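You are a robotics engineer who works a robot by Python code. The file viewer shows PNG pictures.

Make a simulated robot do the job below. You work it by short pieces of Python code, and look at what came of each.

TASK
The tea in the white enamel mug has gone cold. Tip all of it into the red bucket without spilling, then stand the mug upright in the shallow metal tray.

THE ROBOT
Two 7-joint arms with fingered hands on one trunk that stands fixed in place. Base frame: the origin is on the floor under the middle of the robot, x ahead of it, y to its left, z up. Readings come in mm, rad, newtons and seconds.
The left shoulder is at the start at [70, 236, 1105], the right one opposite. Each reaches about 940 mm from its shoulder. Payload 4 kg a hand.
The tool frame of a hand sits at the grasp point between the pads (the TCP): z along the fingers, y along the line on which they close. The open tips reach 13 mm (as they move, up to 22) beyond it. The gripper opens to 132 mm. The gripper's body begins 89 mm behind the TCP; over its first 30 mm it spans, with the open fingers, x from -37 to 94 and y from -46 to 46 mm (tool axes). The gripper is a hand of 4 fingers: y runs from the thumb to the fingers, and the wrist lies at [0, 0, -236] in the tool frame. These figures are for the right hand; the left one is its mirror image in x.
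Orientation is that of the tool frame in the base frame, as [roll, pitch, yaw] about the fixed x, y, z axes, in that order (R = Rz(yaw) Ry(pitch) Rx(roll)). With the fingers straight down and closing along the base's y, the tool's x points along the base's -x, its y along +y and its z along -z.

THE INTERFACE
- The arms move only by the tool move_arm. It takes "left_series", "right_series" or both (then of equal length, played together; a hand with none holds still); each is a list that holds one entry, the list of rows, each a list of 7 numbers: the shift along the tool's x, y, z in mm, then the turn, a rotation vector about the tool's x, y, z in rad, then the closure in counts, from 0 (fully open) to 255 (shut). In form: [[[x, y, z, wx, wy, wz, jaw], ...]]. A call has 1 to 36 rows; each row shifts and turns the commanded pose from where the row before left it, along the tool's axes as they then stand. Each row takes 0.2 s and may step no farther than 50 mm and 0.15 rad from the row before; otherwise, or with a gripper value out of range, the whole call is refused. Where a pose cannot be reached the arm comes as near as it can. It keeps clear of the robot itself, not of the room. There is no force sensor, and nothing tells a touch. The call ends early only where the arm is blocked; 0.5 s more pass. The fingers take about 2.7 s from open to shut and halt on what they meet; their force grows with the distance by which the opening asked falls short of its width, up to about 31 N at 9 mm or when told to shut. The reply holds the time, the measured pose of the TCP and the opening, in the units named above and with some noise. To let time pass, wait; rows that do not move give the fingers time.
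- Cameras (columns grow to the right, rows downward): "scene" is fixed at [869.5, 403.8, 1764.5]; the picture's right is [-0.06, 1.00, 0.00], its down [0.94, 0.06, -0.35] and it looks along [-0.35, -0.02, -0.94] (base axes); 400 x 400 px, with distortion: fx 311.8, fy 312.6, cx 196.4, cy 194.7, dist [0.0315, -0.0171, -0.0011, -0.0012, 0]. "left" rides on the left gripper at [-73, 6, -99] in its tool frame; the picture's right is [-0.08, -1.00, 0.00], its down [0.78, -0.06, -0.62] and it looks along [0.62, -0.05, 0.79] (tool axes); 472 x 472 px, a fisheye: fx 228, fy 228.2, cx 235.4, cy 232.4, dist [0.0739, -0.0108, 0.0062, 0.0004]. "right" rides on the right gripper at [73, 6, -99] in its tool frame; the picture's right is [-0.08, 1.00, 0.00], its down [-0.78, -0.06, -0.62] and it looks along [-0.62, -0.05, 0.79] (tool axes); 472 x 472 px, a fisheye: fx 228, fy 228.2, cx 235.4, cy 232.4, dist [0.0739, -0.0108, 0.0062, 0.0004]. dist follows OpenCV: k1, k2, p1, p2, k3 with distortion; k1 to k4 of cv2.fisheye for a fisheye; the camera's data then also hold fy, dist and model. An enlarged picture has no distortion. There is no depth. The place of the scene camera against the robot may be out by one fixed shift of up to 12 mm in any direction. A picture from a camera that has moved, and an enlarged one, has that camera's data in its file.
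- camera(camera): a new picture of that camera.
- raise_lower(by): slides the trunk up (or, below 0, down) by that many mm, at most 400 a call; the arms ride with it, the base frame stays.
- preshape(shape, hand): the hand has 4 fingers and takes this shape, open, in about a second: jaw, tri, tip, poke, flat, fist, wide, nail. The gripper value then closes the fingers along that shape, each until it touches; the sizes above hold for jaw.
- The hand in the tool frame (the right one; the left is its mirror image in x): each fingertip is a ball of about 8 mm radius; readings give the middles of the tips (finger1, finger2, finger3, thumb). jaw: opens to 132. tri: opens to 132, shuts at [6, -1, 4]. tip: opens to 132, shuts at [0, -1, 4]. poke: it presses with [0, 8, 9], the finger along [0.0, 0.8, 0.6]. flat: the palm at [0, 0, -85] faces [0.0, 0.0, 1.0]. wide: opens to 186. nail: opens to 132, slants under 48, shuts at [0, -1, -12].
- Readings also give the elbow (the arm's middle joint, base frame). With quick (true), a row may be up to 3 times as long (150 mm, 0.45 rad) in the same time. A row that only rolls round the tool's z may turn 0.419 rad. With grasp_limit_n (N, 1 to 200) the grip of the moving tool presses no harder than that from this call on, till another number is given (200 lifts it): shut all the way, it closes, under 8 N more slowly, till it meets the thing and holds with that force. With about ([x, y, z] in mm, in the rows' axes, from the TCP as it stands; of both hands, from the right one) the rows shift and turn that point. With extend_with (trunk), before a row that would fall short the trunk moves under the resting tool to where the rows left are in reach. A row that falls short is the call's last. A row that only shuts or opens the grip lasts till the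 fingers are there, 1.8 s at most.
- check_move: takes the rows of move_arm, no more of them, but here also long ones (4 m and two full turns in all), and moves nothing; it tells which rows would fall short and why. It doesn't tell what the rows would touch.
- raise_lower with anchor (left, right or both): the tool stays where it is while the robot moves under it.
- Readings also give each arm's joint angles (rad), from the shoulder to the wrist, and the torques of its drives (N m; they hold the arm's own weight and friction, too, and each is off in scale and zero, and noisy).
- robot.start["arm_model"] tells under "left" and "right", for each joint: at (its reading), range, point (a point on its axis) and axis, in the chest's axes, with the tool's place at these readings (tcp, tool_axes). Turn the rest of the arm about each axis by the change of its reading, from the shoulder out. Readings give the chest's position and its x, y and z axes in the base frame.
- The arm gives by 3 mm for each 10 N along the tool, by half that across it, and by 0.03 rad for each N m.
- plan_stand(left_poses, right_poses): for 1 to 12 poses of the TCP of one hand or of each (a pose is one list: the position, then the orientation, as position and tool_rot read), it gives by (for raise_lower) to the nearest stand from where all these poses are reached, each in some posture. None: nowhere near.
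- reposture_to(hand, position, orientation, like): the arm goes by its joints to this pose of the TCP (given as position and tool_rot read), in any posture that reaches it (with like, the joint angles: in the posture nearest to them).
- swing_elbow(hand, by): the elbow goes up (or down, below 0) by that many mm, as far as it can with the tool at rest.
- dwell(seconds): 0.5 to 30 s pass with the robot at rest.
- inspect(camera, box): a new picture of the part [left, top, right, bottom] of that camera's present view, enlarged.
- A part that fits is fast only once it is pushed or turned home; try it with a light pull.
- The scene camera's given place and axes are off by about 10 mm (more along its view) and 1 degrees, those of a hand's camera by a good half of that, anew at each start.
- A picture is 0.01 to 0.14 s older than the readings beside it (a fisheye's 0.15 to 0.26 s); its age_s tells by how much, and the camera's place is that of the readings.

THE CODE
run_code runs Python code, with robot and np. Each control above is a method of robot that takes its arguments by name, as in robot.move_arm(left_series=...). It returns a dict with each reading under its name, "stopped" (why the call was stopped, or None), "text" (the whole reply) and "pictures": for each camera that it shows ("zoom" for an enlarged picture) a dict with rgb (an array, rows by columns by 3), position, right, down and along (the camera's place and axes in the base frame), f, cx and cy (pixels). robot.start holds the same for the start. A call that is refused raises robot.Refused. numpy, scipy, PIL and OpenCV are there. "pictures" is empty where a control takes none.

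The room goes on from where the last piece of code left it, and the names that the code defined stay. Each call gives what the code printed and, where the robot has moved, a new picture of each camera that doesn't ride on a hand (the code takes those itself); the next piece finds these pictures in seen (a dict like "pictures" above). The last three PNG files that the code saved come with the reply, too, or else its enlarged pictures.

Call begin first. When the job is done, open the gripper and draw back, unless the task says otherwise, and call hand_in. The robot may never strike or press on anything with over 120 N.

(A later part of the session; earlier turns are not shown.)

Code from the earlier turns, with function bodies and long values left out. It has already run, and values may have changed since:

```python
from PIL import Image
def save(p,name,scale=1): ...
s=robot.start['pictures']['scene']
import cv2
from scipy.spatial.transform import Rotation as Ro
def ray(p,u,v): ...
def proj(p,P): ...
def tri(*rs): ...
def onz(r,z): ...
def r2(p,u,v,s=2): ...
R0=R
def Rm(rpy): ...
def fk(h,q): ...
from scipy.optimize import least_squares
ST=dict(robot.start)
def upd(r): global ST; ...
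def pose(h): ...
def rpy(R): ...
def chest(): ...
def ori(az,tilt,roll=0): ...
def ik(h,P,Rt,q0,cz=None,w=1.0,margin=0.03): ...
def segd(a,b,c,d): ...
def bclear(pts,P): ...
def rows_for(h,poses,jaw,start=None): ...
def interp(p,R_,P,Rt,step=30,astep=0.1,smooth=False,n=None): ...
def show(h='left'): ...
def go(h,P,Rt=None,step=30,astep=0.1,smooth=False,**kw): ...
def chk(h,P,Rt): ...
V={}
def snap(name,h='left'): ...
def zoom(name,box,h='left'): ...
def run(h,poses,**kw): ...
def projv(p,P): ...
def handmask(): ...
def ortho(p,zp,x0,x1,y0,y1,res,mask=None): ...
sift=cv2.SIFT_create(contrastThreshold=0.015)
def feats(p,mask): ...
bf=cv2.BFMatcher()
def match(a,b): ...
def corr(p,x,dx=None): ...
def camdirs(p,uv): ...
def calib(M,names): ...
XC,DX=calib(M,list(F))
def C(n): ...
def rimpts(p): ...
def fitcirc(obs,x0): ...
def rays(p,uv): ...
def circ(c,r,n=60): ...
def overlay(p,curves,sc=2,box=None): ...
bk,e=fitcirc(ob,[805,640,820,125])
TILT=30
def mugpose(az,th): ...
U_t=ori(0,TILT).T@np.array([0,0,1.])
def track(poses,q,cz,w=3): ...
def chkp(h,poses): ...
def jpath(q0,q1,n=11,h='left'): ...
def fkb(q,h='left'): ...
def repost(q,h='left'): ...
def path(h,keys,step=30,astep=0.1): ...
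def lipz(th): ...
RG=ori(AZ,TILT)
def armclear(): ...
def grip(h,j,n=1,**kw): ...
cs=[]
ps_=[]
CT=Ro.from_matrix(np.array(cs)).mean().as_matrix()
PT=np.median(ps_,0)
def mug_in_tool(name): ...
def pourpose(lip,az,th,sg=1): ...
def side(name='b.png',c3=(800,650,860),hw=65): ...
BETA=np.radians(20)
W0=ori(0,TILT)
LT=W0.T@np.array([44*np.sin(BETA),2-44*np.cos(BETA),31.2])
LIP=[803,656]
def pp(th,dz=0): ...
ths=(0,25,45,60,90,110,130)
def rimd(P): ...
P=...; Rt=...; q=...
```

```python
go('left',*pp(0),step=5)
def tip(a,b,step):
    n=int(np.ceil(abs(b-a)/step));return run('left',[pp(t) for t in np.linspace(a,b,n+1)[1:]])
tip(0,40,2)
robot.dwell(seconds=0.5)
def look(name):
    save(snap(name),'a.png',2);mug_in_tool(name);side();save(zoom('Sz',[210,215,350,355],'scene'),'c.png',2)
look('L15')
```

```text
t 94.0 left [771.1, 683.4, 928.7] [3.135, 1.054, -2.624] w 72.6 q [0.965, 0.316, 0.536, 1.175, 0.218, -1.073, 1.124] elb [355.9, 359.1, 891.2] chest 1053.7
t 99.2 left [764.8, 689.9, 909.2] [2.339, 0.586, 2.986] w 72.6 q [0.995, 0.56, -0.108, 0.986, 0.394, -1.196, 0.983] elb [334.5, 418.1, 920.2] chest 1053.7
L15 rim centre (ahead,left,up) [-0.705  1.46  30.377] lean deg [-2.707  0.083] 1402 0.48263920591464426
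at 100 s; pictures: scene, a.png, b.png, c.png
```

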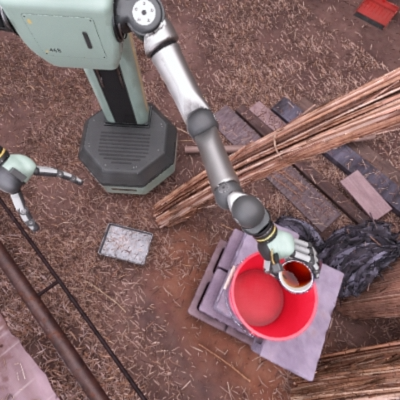

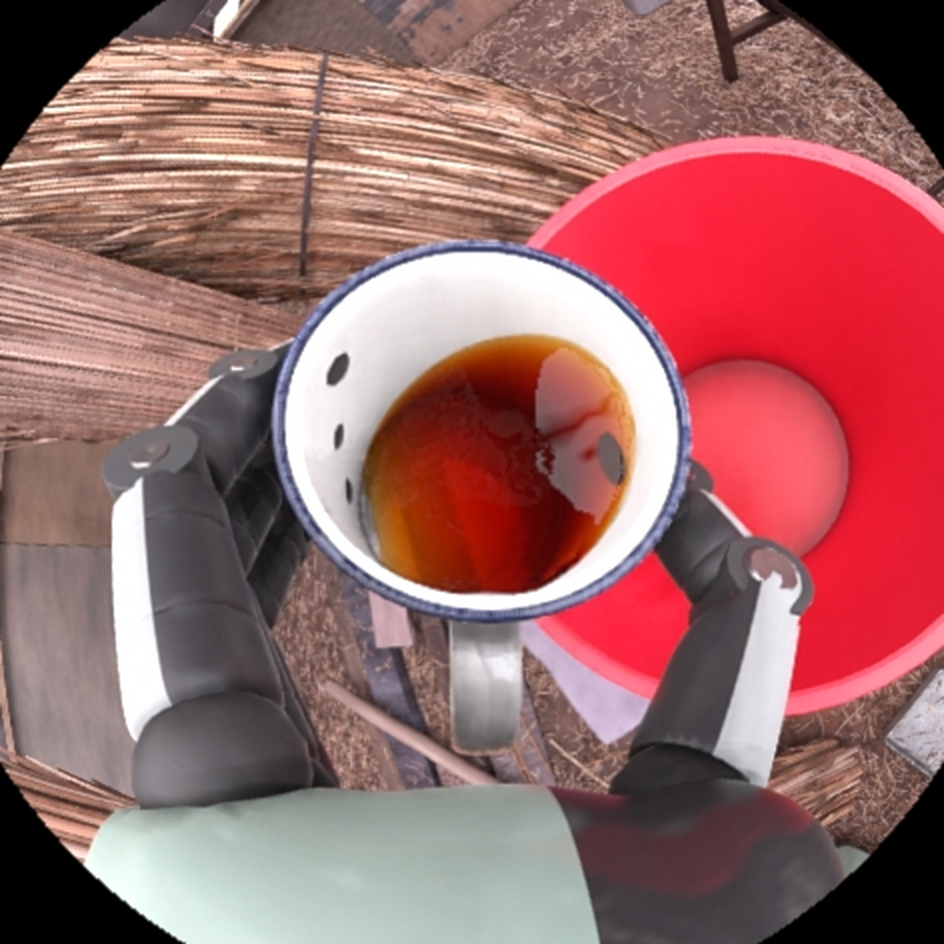

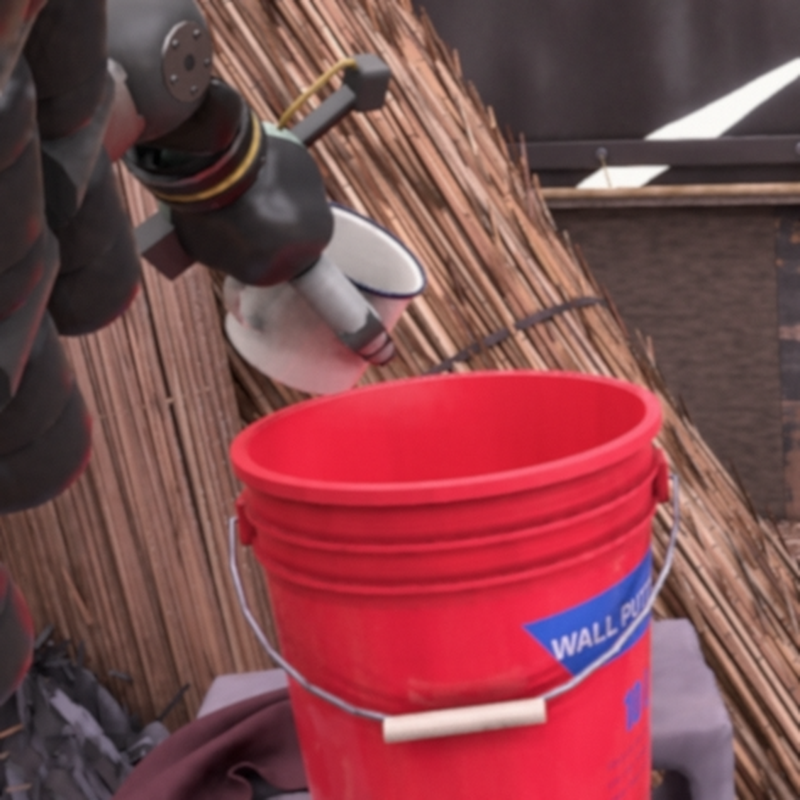

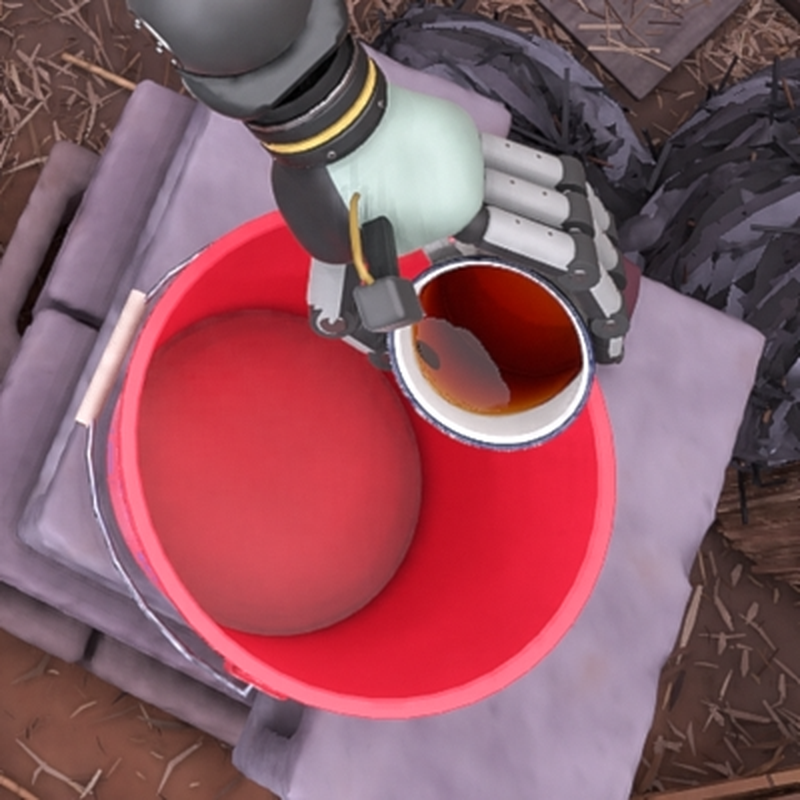

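```python
tip(40,76,1)
look('L16')
```

```text
t 107.7 left [777.3, 687.0, 917.5] [1.991, 0.046, 2.752] w 72.3 q [1.136, 0.641, -0.679, 0.815, 0.443, -1.199, 0.799] elb [343.9, 428.0, 954.4] chest 1053.7
L16 rim centre (ahead,left,up) [-0.637  1.464 31.561] lean deg [-1.833 -0.232] 2090 0.48456297358115563
at 110 s; pictures: scene, a.png, b.png, c.png
```

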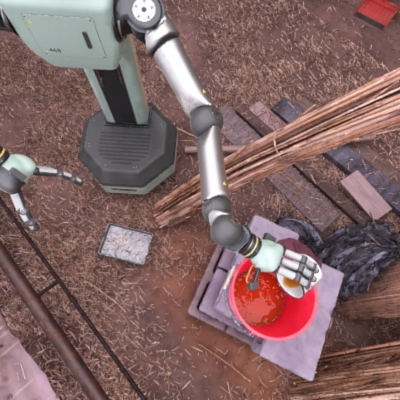

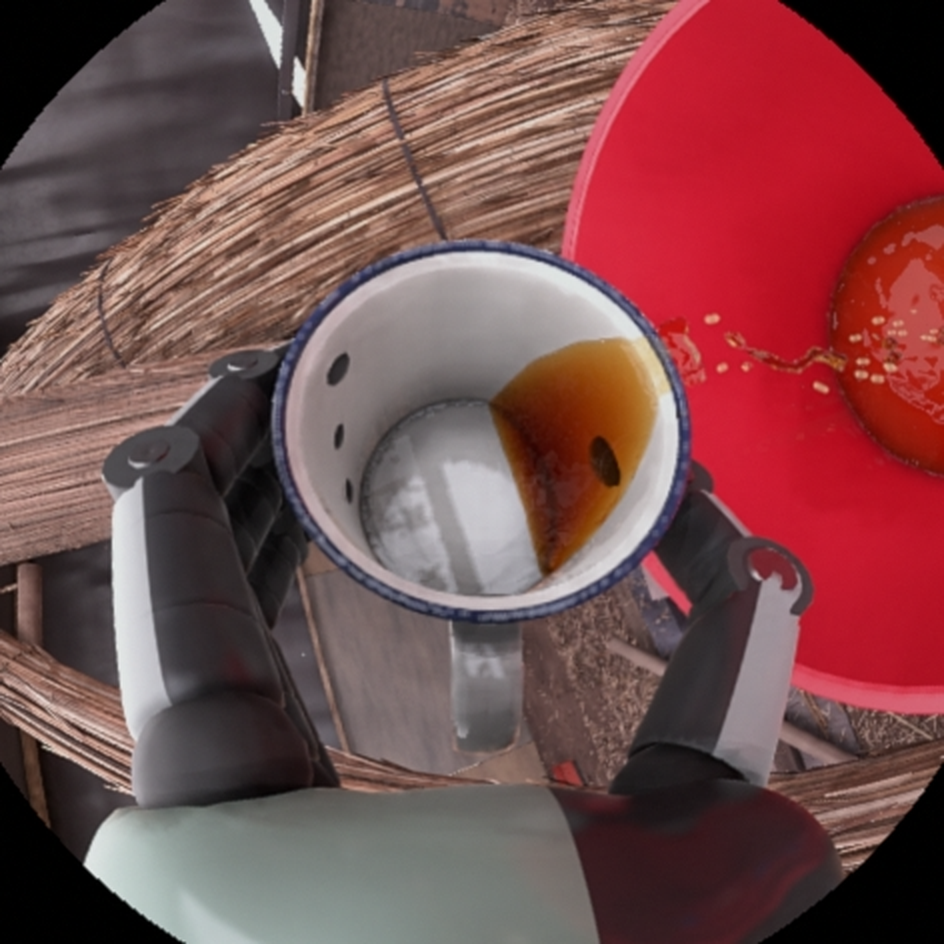

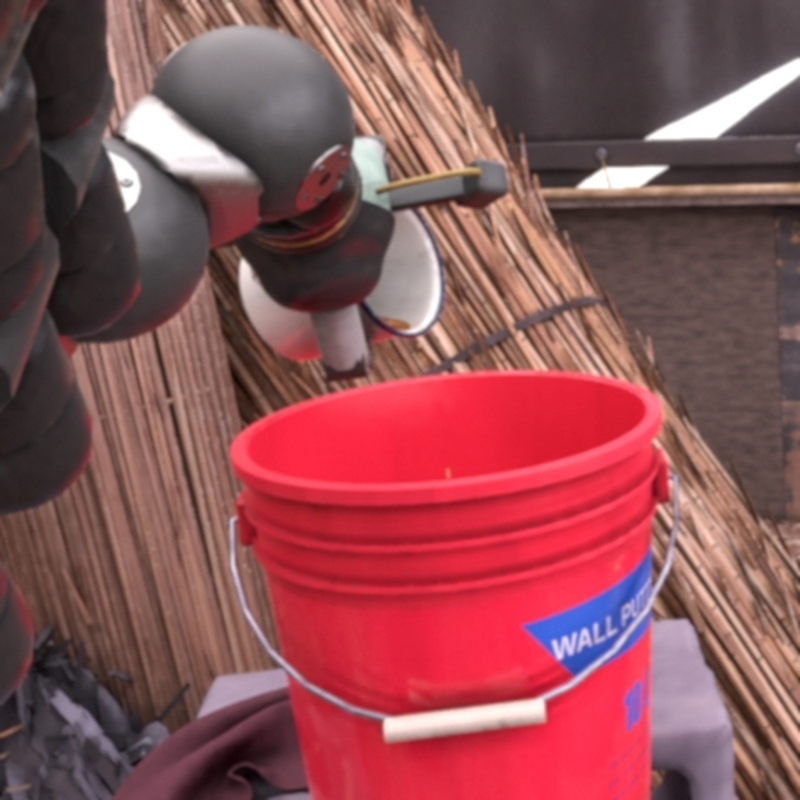

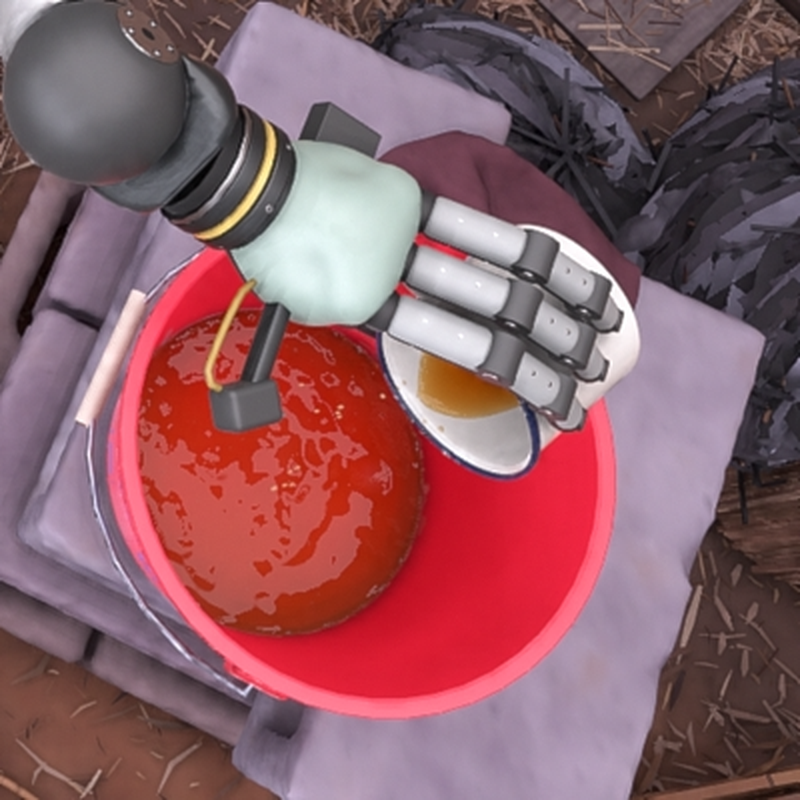

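```python
tip(76,128,1.45)
robot.dwell(seconds=4)
look('L17')
```

```text
t 119.3 left [803.5, 655.4, 962.0] [1.467, -0.732, 2.794] w 72.3 q [1.328, 0.667, -1.529, 0.723, 0.539, -1.18, 0.52] elb [351.7, 424.7, 983.0] chest 1053.4
L17 rim centre (ahead,left,up) [-1.763  2.833 31.909] lean deg [-2.84   1.711] 560 0.3853108455247991
at 123 s; pictures: scene, a.png, b.png, c.png
```

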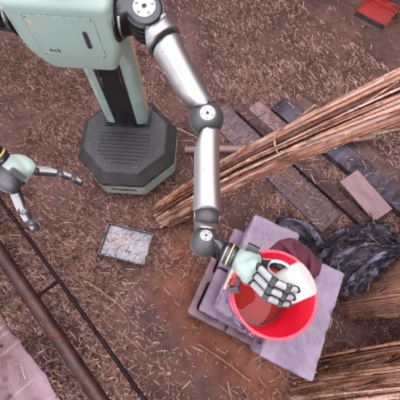

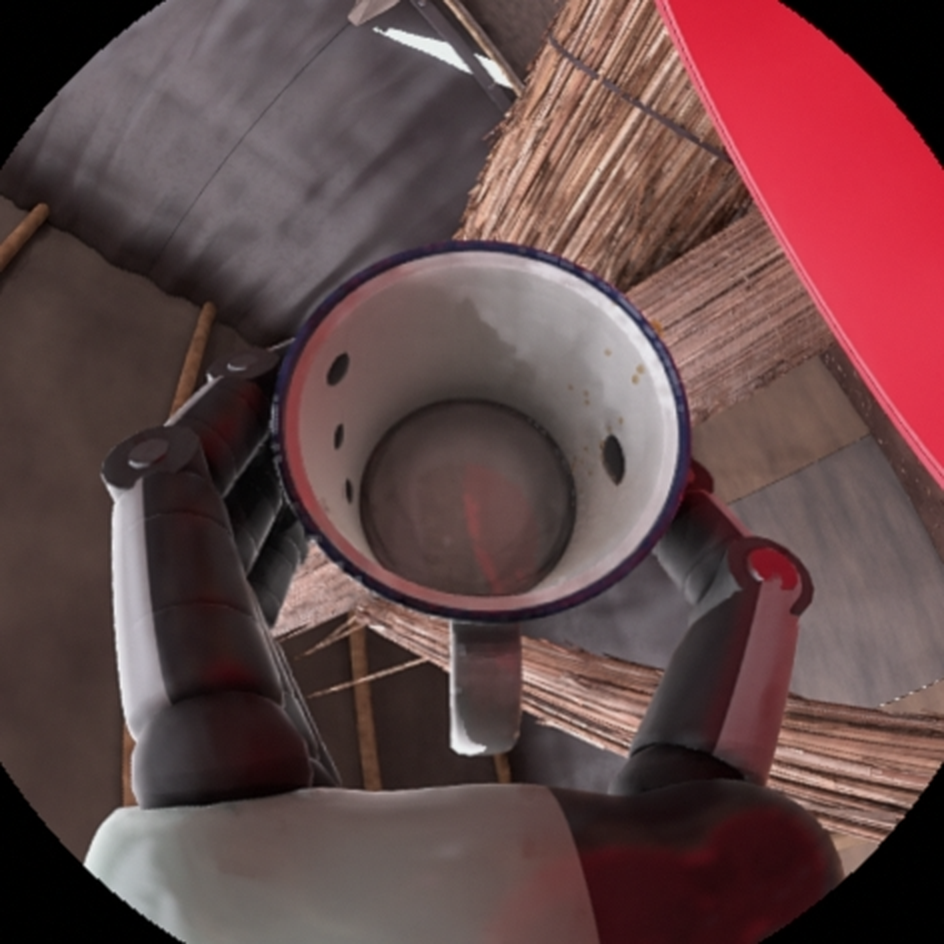

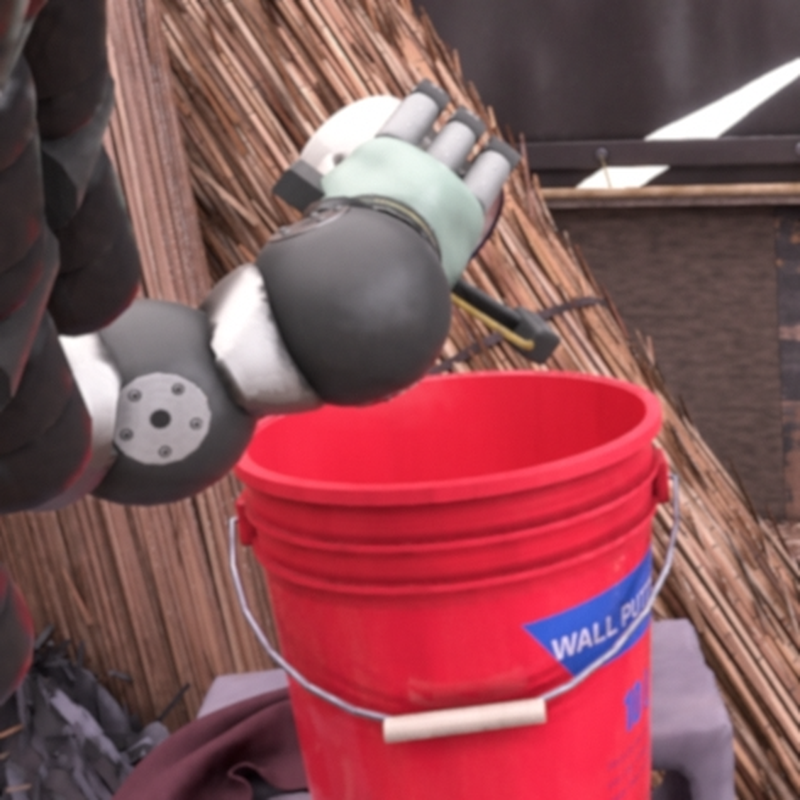

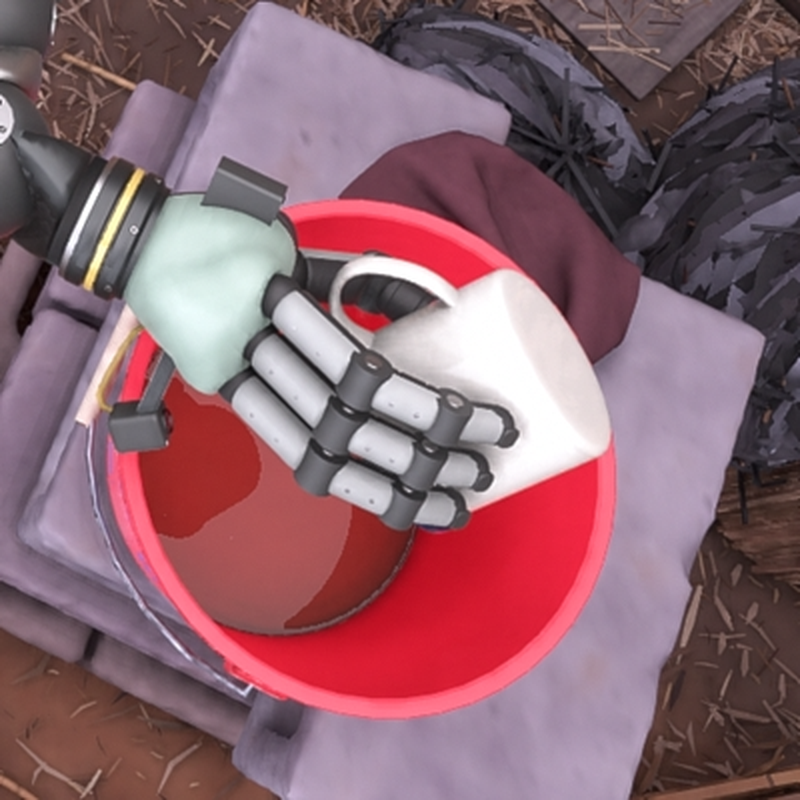

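```python
robot.dwell(seconds=5)
tip(128,0,3.6)
robot.dwell(seconds=1.5)
look('L18')
print(chkp('left',[(np.array([700,560,950.]),ori(25,TILT)),(np.array([660,300,900.]),ori(5,TILT)),(np.array([640,100,800.]),ori(-10,TILT)),(np.array([600,40,600.]),ori(-10,TILT))]))
```

```text
t 136.0 left [767.5, 681.2, 930.6] [3.132, 1.045, -2.627] w 72.3 q [0.962, 0.319, 0.531, 1.185, 0.223, -1.091, 1.122] elb [352.5, 359.4, 888.3] chest 1053.9
L18 rim centre (ahead,left,up) [-0.869  2.397 31.124] lean deg [-2.048  1.928] 1329 0.4784252464598211
every row is in reach
left fingertips at the last pose, as now bent (base frame): [[624.0, 80.0, 617.0], [613.0, 86.0, 597.0], [602.0, 87.0, 577.0], [596.0, -4.0, 598.0]]
at 138 s; pictures: scene, a.png, b.png, c.png
```

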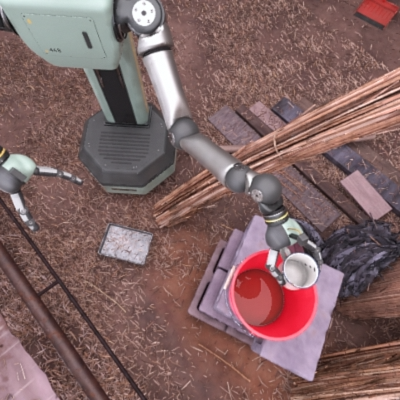

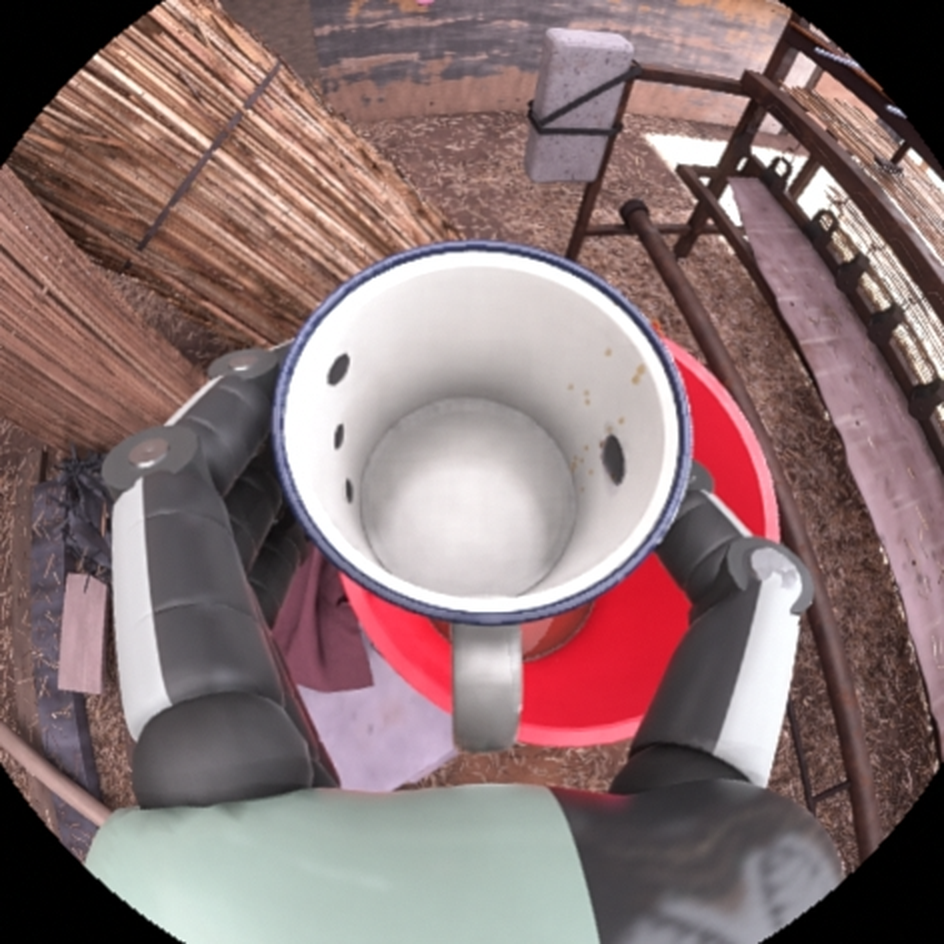

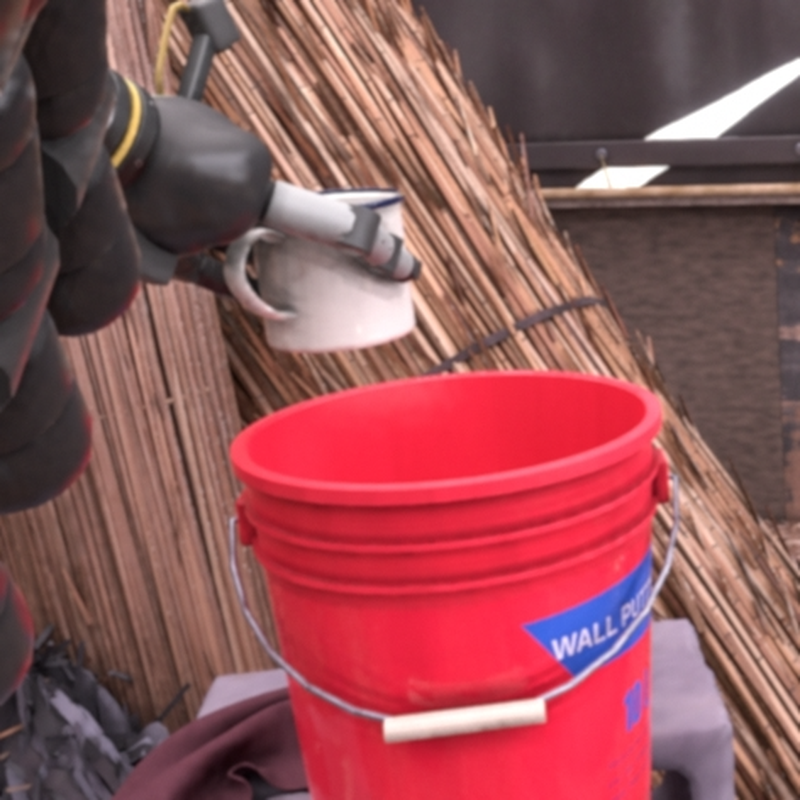

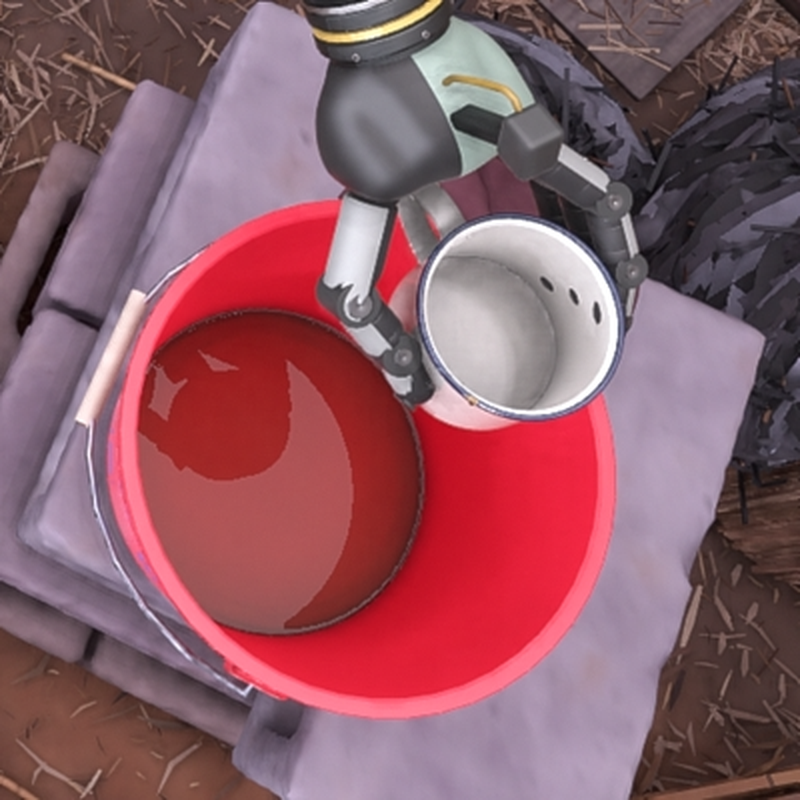

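```python
for P in [(450,-250,1100),(450,-250,750),(300,-400,950),(500,-200,700)]: print(P,proj(s,np.array(P,float)))
print('pipe bracket',tri(r2(R0,385,318),ray(s,58,281)),tri(r2(R0,362,352),ray(s,38,297)))
print('pipe/rod',tri(r2(C('L1'),767,443),r2(C('L2'),803,652)),tri(r2(C('L1'),800,432),r2(C('L2'),838,645)))
go('right',(520,-150,1100),ori(0,85));robot.dwell(seconds=0.5)
save(snap('R2','right'),'a.png',2)
```

```text
(450, -250, 1100) [[-57.043 112.762]]
(450, -250, 750) [[ 18.997 171.877]]
(300, -400, 950) [[-51.728  97.513]]
(500, -200, 700) [[ 36.614 191.07 ]]
pipe bracket (array([ 768.673, -233.862,  230.516]), [23.6, 23.6]) (array([ 845.99 , -305.115,  237.049]), [23.9, 23.9])
pipe/rod (array([ 790.725, -239.123,  158.607]), [0.0, 0.0]) (array([ 869.712, -343.859,  149.045]), [1.1, 1.1])
t 140.4 right [516.8, -149.8, 1100.8] [3.133, 0.094, -3.139] w 131.6 q [2.737, 0.274, -2.299, 1.539, -1.337, 1.019, 0.993] elb [226.0, -309.4, 1361.4] chest 1053.5
at 141 s; pictures: scene, a.png
```

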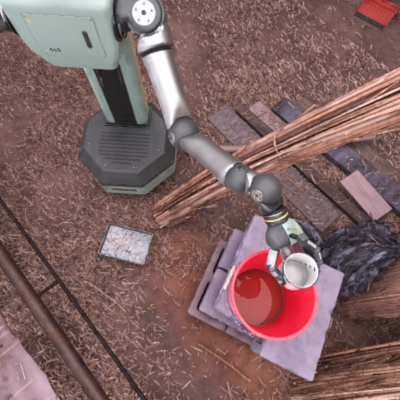

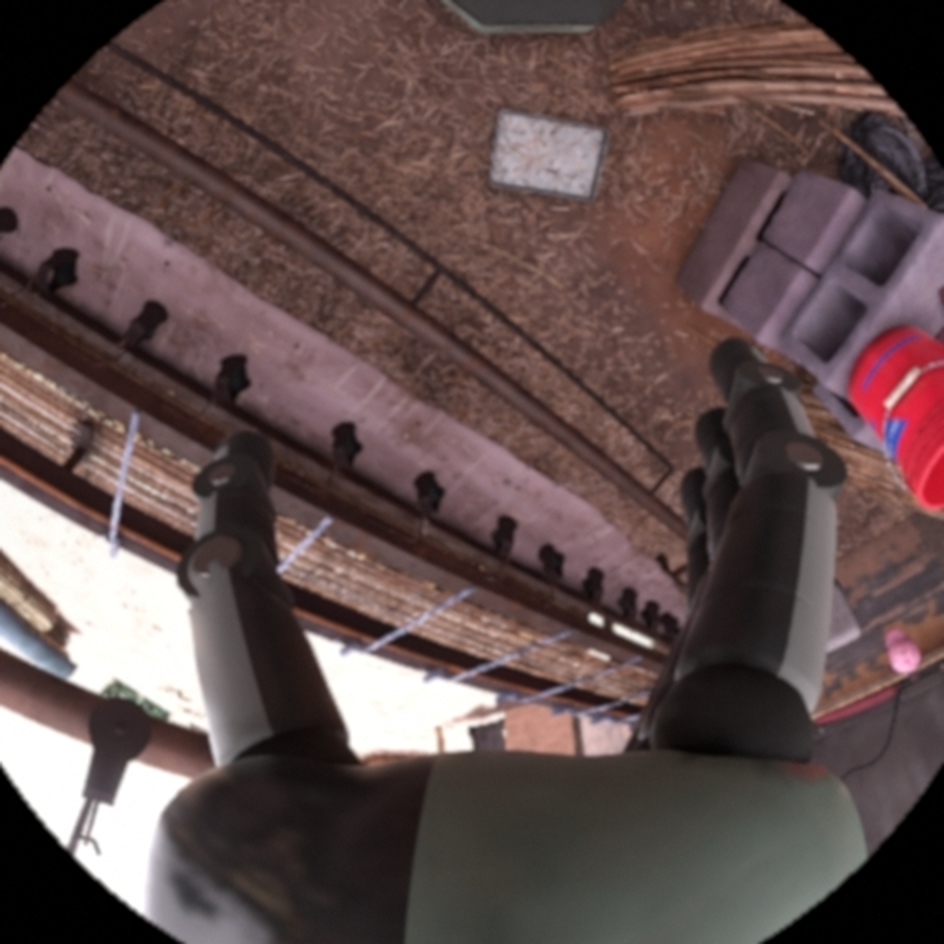

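```python
print(chk('right',(440,-270,1100),ori(35,90)))
go('right',(440,-270,1100),ori(35,90))
go('left',(700,560,955),ori(25,TILT),step=25,smooth=True)
go('left',(670,300,900),ori(5,TILT),step=28,smooth=True);armclear()
robot.dwell(seconds=0.5);save(snap('T1'),'a.png',2)
go('left',(640,150,720),ori(-8,TILT),step=28,smooth=True);armclear()
robot.dwell(seconds=0.5);save(snap('T2'),'b.png',2);mug_in_tool('T2')
```

```text
every row is in reach
right fingertips at the last pose, as now bent (base frame): [[380.0, -222.0, 1094.0], [399.0, -209.0, 1094.0], [418.0, -196.0, 1094.0], [484.0, -331.0, 1095.0]]
t 143.4 right [440.9, -269.4, 1098.1] [3.141, -0.005, -2.541] w 131.6 q [2.974, 0.443, -2.564, 1.766, -1.388, 1.101, 0.166] elb [147.8, -368.0, 1367.9] chest 1054.0
t 146.3 left [700.7, 560.2, 956.1] [-3.134, 1.048, -2.697] w 72.3 q [0.724, 0.206, 0.405, 1.733, 0.356, -1.41, 1.119] elb [315.2, 318.5, 820.8] chest 1054.0
t 150.0 left [670.0, 301.6, 899.3] [-3.137, 1.044, -3.056] w 72.3 q [0.41, 0.005, 0.049, 2.121, 0.41, -1.475, 1.169] elb [236.0, 238.1, 749.8] chest 1056.1
bundle [421, 421, 573] j5 [423. 250. 963.] wrist [ 463.  284. 1022.]
t 154.0 left [640.3, 149.4, 718.2] [3.135, 1.05, 3.0] w 72.3 q [-0.005, -0.089, -0.117, 2.023, 0.054, -0.977, 1.436] elb [100.9, 199.3, 709.4] chest 1054.4
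bundle [475, 464, 529] j5 [364. 176. 805.] wrist [435. 175. 839.]
T2 rim centre (ahead,left,up) [-1.58   1.887 31.169] lean deg [-3.493  0.852] 1722 0.5555934882160436
at 155 s; pictures: scene, a.png, b.png
```

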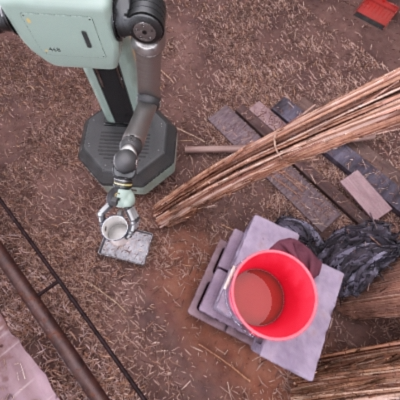

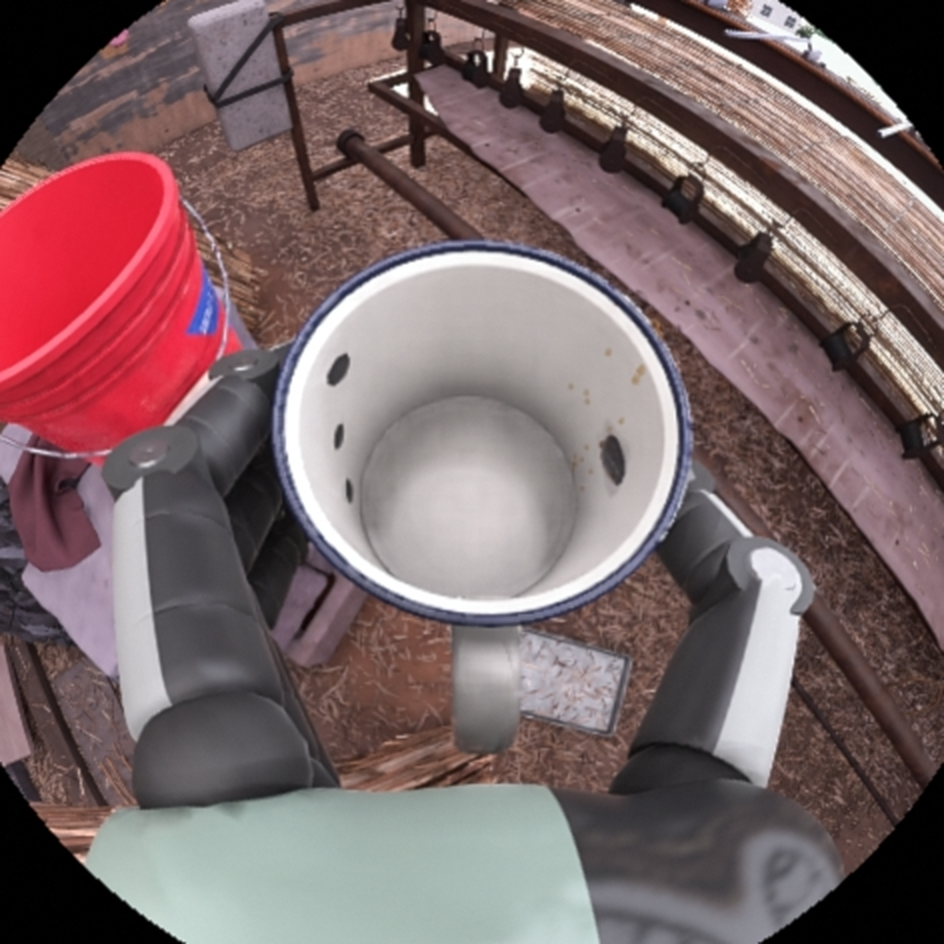

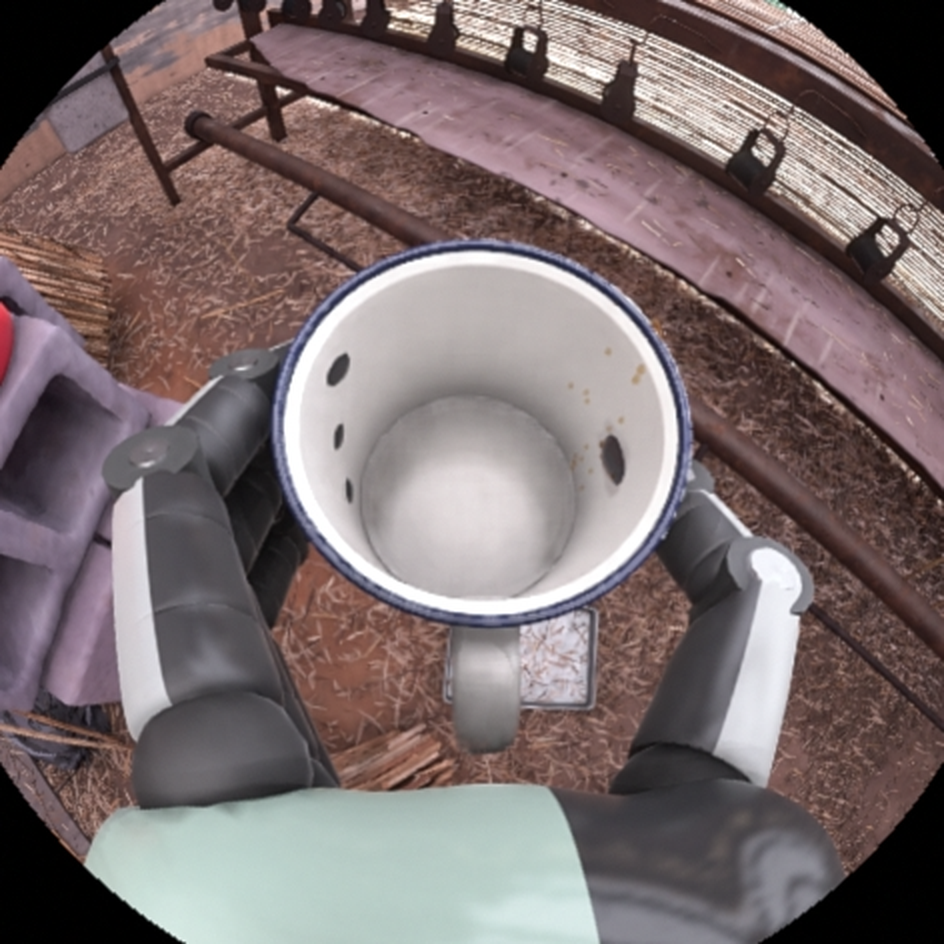

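```python
TC=np.array([556,34,10.])
def trayzoom(name,hw):
    p=snap(name);c=proj(C(name),TC)[0];return zoom(name+'z',[max(0,c[0]-hw),max(0,c[1]-hw),min(472,c[0]+hw),min(472,c[1]+hw)])
trayzoom('T2',50)
upd(robot.raise_lower(by=-250));show();armclear()
go('left',(650,150,470),ori(-8,TILT));robot.dwell(seconds=0.5)
save(trayzoom('T3',70),'a.png',2)
go('left',(660,-60,470),ori(-8,TILT),step=25,smooth=True);armclear();robot.dwell(seconds=0.5)
save(trayzoom('T4',70),'b.png',2);save(V['T4'],'c.png',2)
```

```text
t 158.2 left [639.9, 150.5, 469.8] [3.136, 1.05, 3.001] w 72.3 q [-0.002, -0.093, -0.113, 2.023, 0.051, -0.977, 1.436] elb [101.6, 200.2, 457.9] chest 804.4
bundle [362, 318, 367] j5 [364. 177. 556.] wrist [435. 176. 591.]
t 159.4 left [650.3, 149.9, 467.7] [3.137, 1.046, 2.992] w 72.3 q [0.026, -0.099, -0.094, 1.986, 0.017, -0.972, 1.447] elb [109.1, 197.2, 460.7] chest 804.4
t 163.2 left [661.8, -59.4, 472.1] [3.141, 1.051, 3.002] w 72.3 q [0.356, -0.091, -0.838, 1.634, 0.815, -0.923, 1.435] elb [206.0, 179.7, 488.7] chest 804.4
bundle [325, 325, 522] j5 [384. -31. 561.] wrist [456. -33. 592.]
at 164 s; pictures: scene, a.png, b.png, c.png
```

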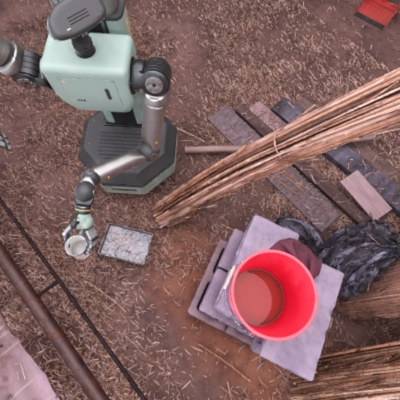

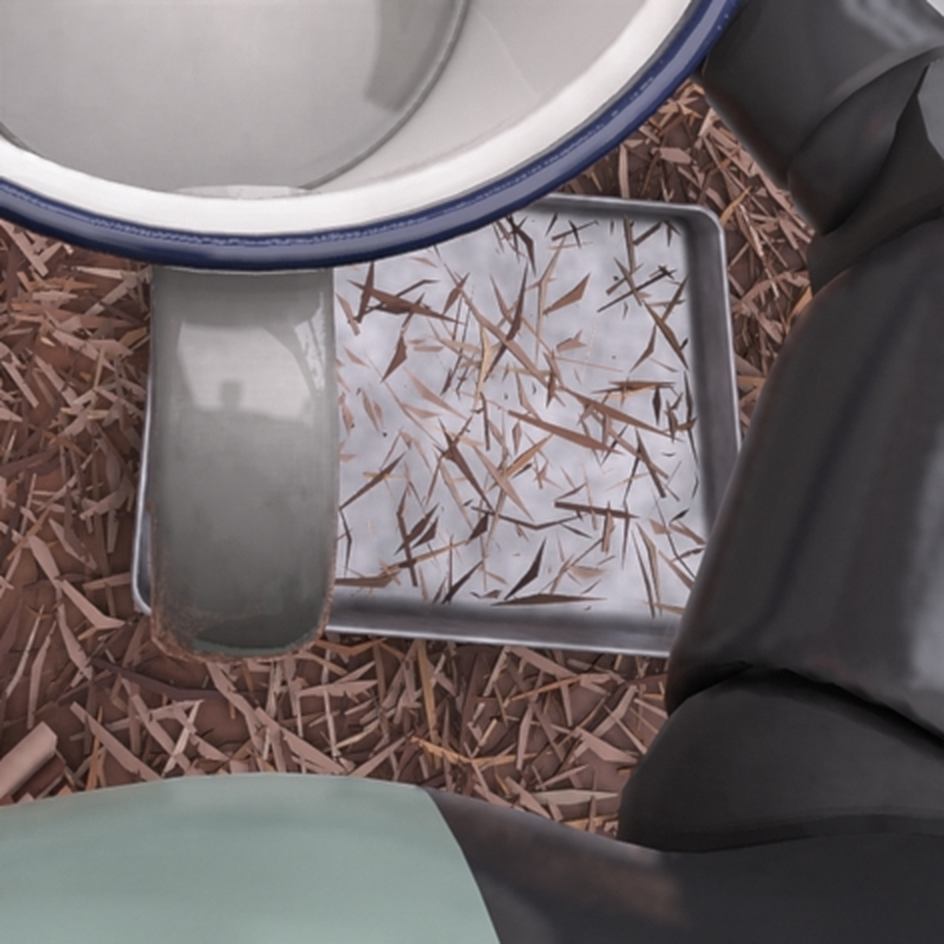

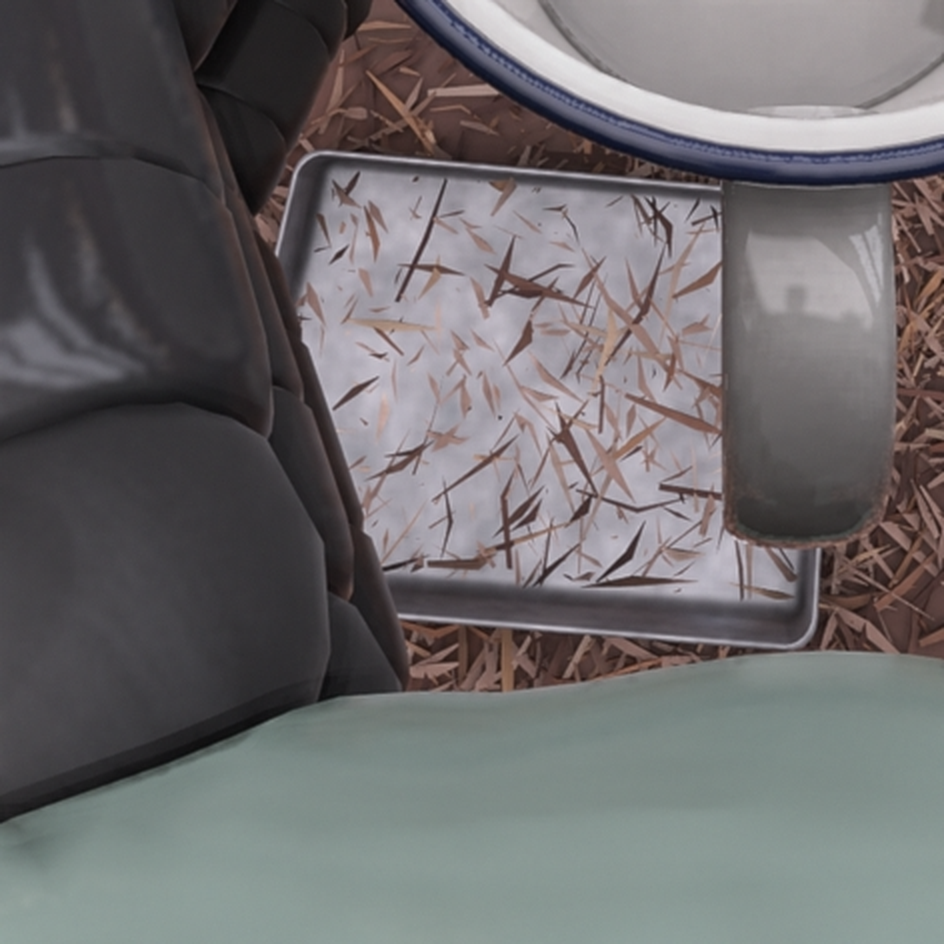

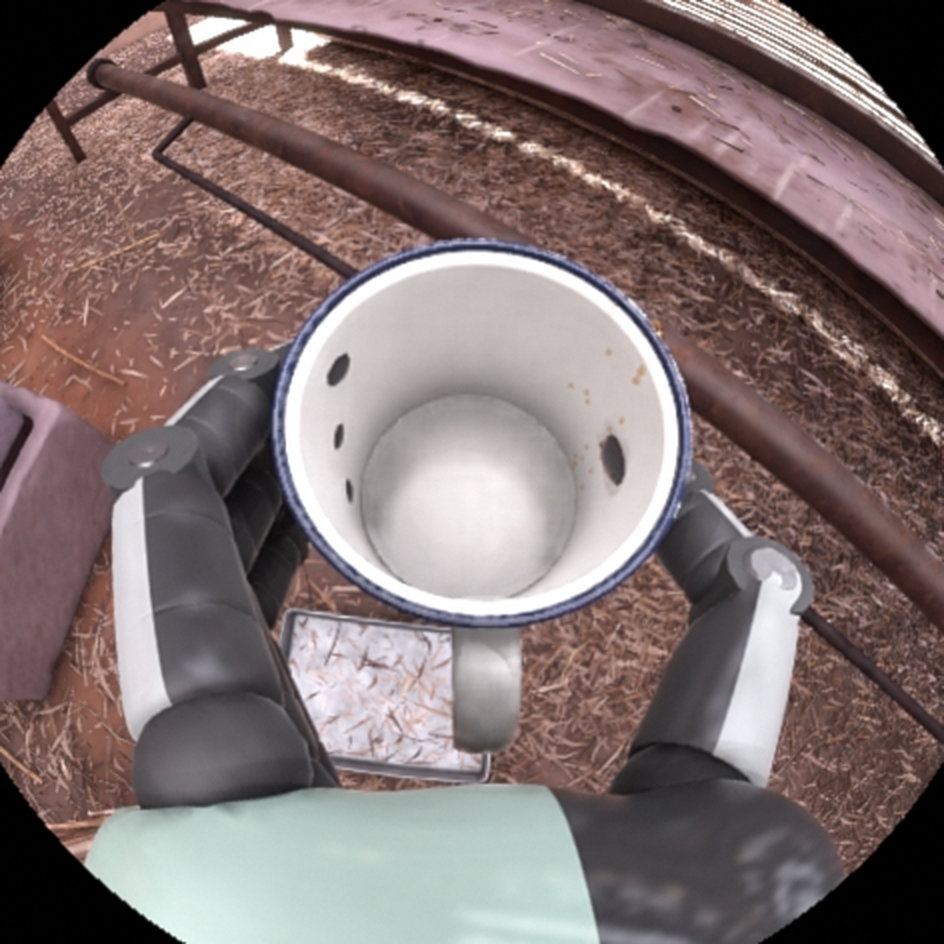

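```python
def zmatch(a,b,box=(440,680,-130,200),res=0.6,zp=5):
    out=[]
    ks=[]
    for n in (a,b):
        im,mk,uv=ortho(C(n),zp,*box,res);k,d=sift.detectAndCompute(cv2.cvtColor(im,cv2.COLOR_RGB2GRAY),cv2.erode(mk,np.ones((5,5),np.uint8)));ks.append((k,d))
    for m,n in bf.knnMatch(ks[0][1],ks[1][1],k=2):
        if m.distance<0.7*n.distance:
            rs=[]
            for nm,kp in ((a,ks[0][0][m.queryIdx]),(b,ks[1][0][m.trainIdx])):
                P=np.array([box[0]+kp.pt[1]*res,box[2]+kp.pt[0]*res,zp]);o=C(nm)['position'];rs.append((o,(P-o)/np.linalg.norm(P-o)))
            P,e=tri(*rs)
            if e[0]<4 and -40<P[2]<60: out.append(np.r_[P,e[0]])
    out=np.array(out);ins=(abs(out[:,0]-556)<65)&(abs(out[:,1]-34)<95)
    print(a,b,len(out),'inside',ins.sum(),np.percentile(out[ins,2],[10,50,90]),np.median(out[:,3]));return out
o=zmatch('T3z','T4z');o=zmatch('T2z','T4z')
for nm,u in [('T4z',(300,152)),('T4z',(815,650)),('T3z',(722,207)),('T3z',(132,612))]: print(onz(r2(C(nm),*u),28))
print('rim',tri(r2(C('T3z'),722,207),r2(C('T1'),631,657)),tri(r2(C('T4z'),300,152),r2(C('L4'),579,676)))
print('bundle tip',[onz(r2(C('T2'),*u),30) for u in [(423,725),(442,745),(456,770),(440,788)]])
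PL=np.array([556,30,50.]);RP=ori(-5,32.5)
q=np.array(ST['left_joint angles'])
for cz in (700,660,620):
    print(cz);track([(PL+[0,0,dz],RP) for dz in (250,100,0)],q,cz)
```

```text
T3z T4z 324 inside 241 [-0.988 -0.242  0.531] 0.6
T2z T4z 233 inside 174 [2.117 3.297 4.25 ] 0.5
[664.328 140.299  28.   ]
[442.472 -82.586  28.   ]
[ 618.144 -117.617   28.   ]
[489.084 171.302  28.   ]
rim (array([619.063, -84.319,  91.164]), [2.8, 2.8]) (array([665.308, 142.026,  23.055]), [0.5, 0.5])
bundle tip [array([455.255, 208.415,  30.   ]), array([418.781, 180.22 ,  30.   ]), array([373.783, 161.296,  30.   ]), array([345.093, 190.452,  30.   ])]
700
[ 0.064  0.153 -0.879  1.937  0.919 -0.867  1.413] 0.0 [111. 263. 356.] [287, 272, 321]
[ 0.014  0.146 -0.844  1.523  0.643 -0.522  1.782] 0.0 [ 94. 261. 354.] [302, 243, 224]
[ 0.07   0.045 -0.828  1.098  0.567 -0.247  1.945] 0.0 [114. 226. 355.] [301, 195, 166]
660
[ 0.105  0.115 -0.89   2.014  1.067 -0.943  1.236] 0.0 [125. 249. 317.] [273, 260, 321]
[ 0.004  0.157 -0.837  1.654  0.685 -0.614  1.696] 0.1 [ 91. 265. 314.] [296, 236, 224]
[ 0.033  0.091 -0.825  1.29   0.587 -0.361  1.872] 0.0 [101. 243. 314.] [296, 195, 166]
620
[ 0.143  0.028 -0.875  2.077  1.251 -0.992  0.979] 0.1 [138. 220. 279.] [266, 256, 321]
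[-0.021  0.128 -0.796  1.772  0.721 -0.687  1.566] 0.1 [ 83. 256. 273.] [302, 232, 225]
[-0.014  0.098 -0.778  1.454  0.594 -0.446  1.762] 0.0 [ 86. 246. 273.] [303, 193, 166]
at 164 s; pictures: none, as the robot has not moved
```

```python
PL=np.array([558,28,47.]);RP=ori(-6,32.5)
go('left',(600,28,420),RP,step=25,smooth=True)
upd(robot.raise_lower(by=-130));show();armclear()
print(chkp('left',[(PL+[0,0,90],RP),(PL+[0,0,-5],RP),(PL-100*RP[:,2],RP)]))
go('left',PL+[0,0,90],RP,step=18,smooth=True);armclear()
robot.dwell(seconds=0.5)
save(snap('T5'),'a.png',2);mug_in_tool('T5')
p=snap('R3','right');c=proj(p,PL+[0,0,30])[0];print(c)
save(zoom('Rz',[c[0]-50,c[1]-50,c[0]+50,c[1]+50],'right'),'b.png',2)
save(zoom('Sz',[80,170,190,280],'scene'),'c.png',2)
```

```text
t 165.6 left [598.1, 26.8, 421.4] [-3.138, 1.007, 3.044] w 72.3 q [0.136, 0.108, -0.803, 1.88, 0.812, -0.916, 1.442] elb [138.6, 251.6, 460.9] chest 804.0
t 167.8 left [598.8, 26.6, 291.3] [-3.138, 1.007, 3.044] w 72.3 q [0.14, 0.112, -0.806, 1.874, 0.81, -0.918, 1.45] elb [140.3, 252.3, 335.6] chest 675.3
bundle [264, 250, 333] j5 [325.  45. 393.] wrist [398.  45. 420.]
left hand would fall short: row 2, 3 (row 2: the arm would meet the robot's body; short by 40.0 mm and 0.0 rad; no clear posture reaches the last pose from here; it does with the tool turned by [-0.279, 0.035, -0.436] rad about the base axes; with extend_with the robot looks for a place from which the rows are in reach)
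left fingertips at the last pose, as now bent (base frame): [[494.0, 78.0, 117.0], [482.0, 83.0, 98.0], [470.0, 83.0, 78.0], [471.0, -8.0, 99.0]]
t 172.6 left [556.9, 28.5, 135.3] [-3.14, 1.002, 3.035] w 71.6 q [0.831, 0.382, -2.016, 1.552, 0.782, -1.056, 2.779] elb [305.6, 340.3, 439.4] chest 675.0
bundle [145, 145, 219] j5 [320. 116. 267.] wrist [359.  48. 266.]
T5 rim centre (ahead,left,up) [-1.909  1.029 31.883] lean deg [-3.785  0.316] 2003 0.5348906364772645
[290.97  177.044]
at 173 s; pictures: scene, a.png, b.png, c.png
```

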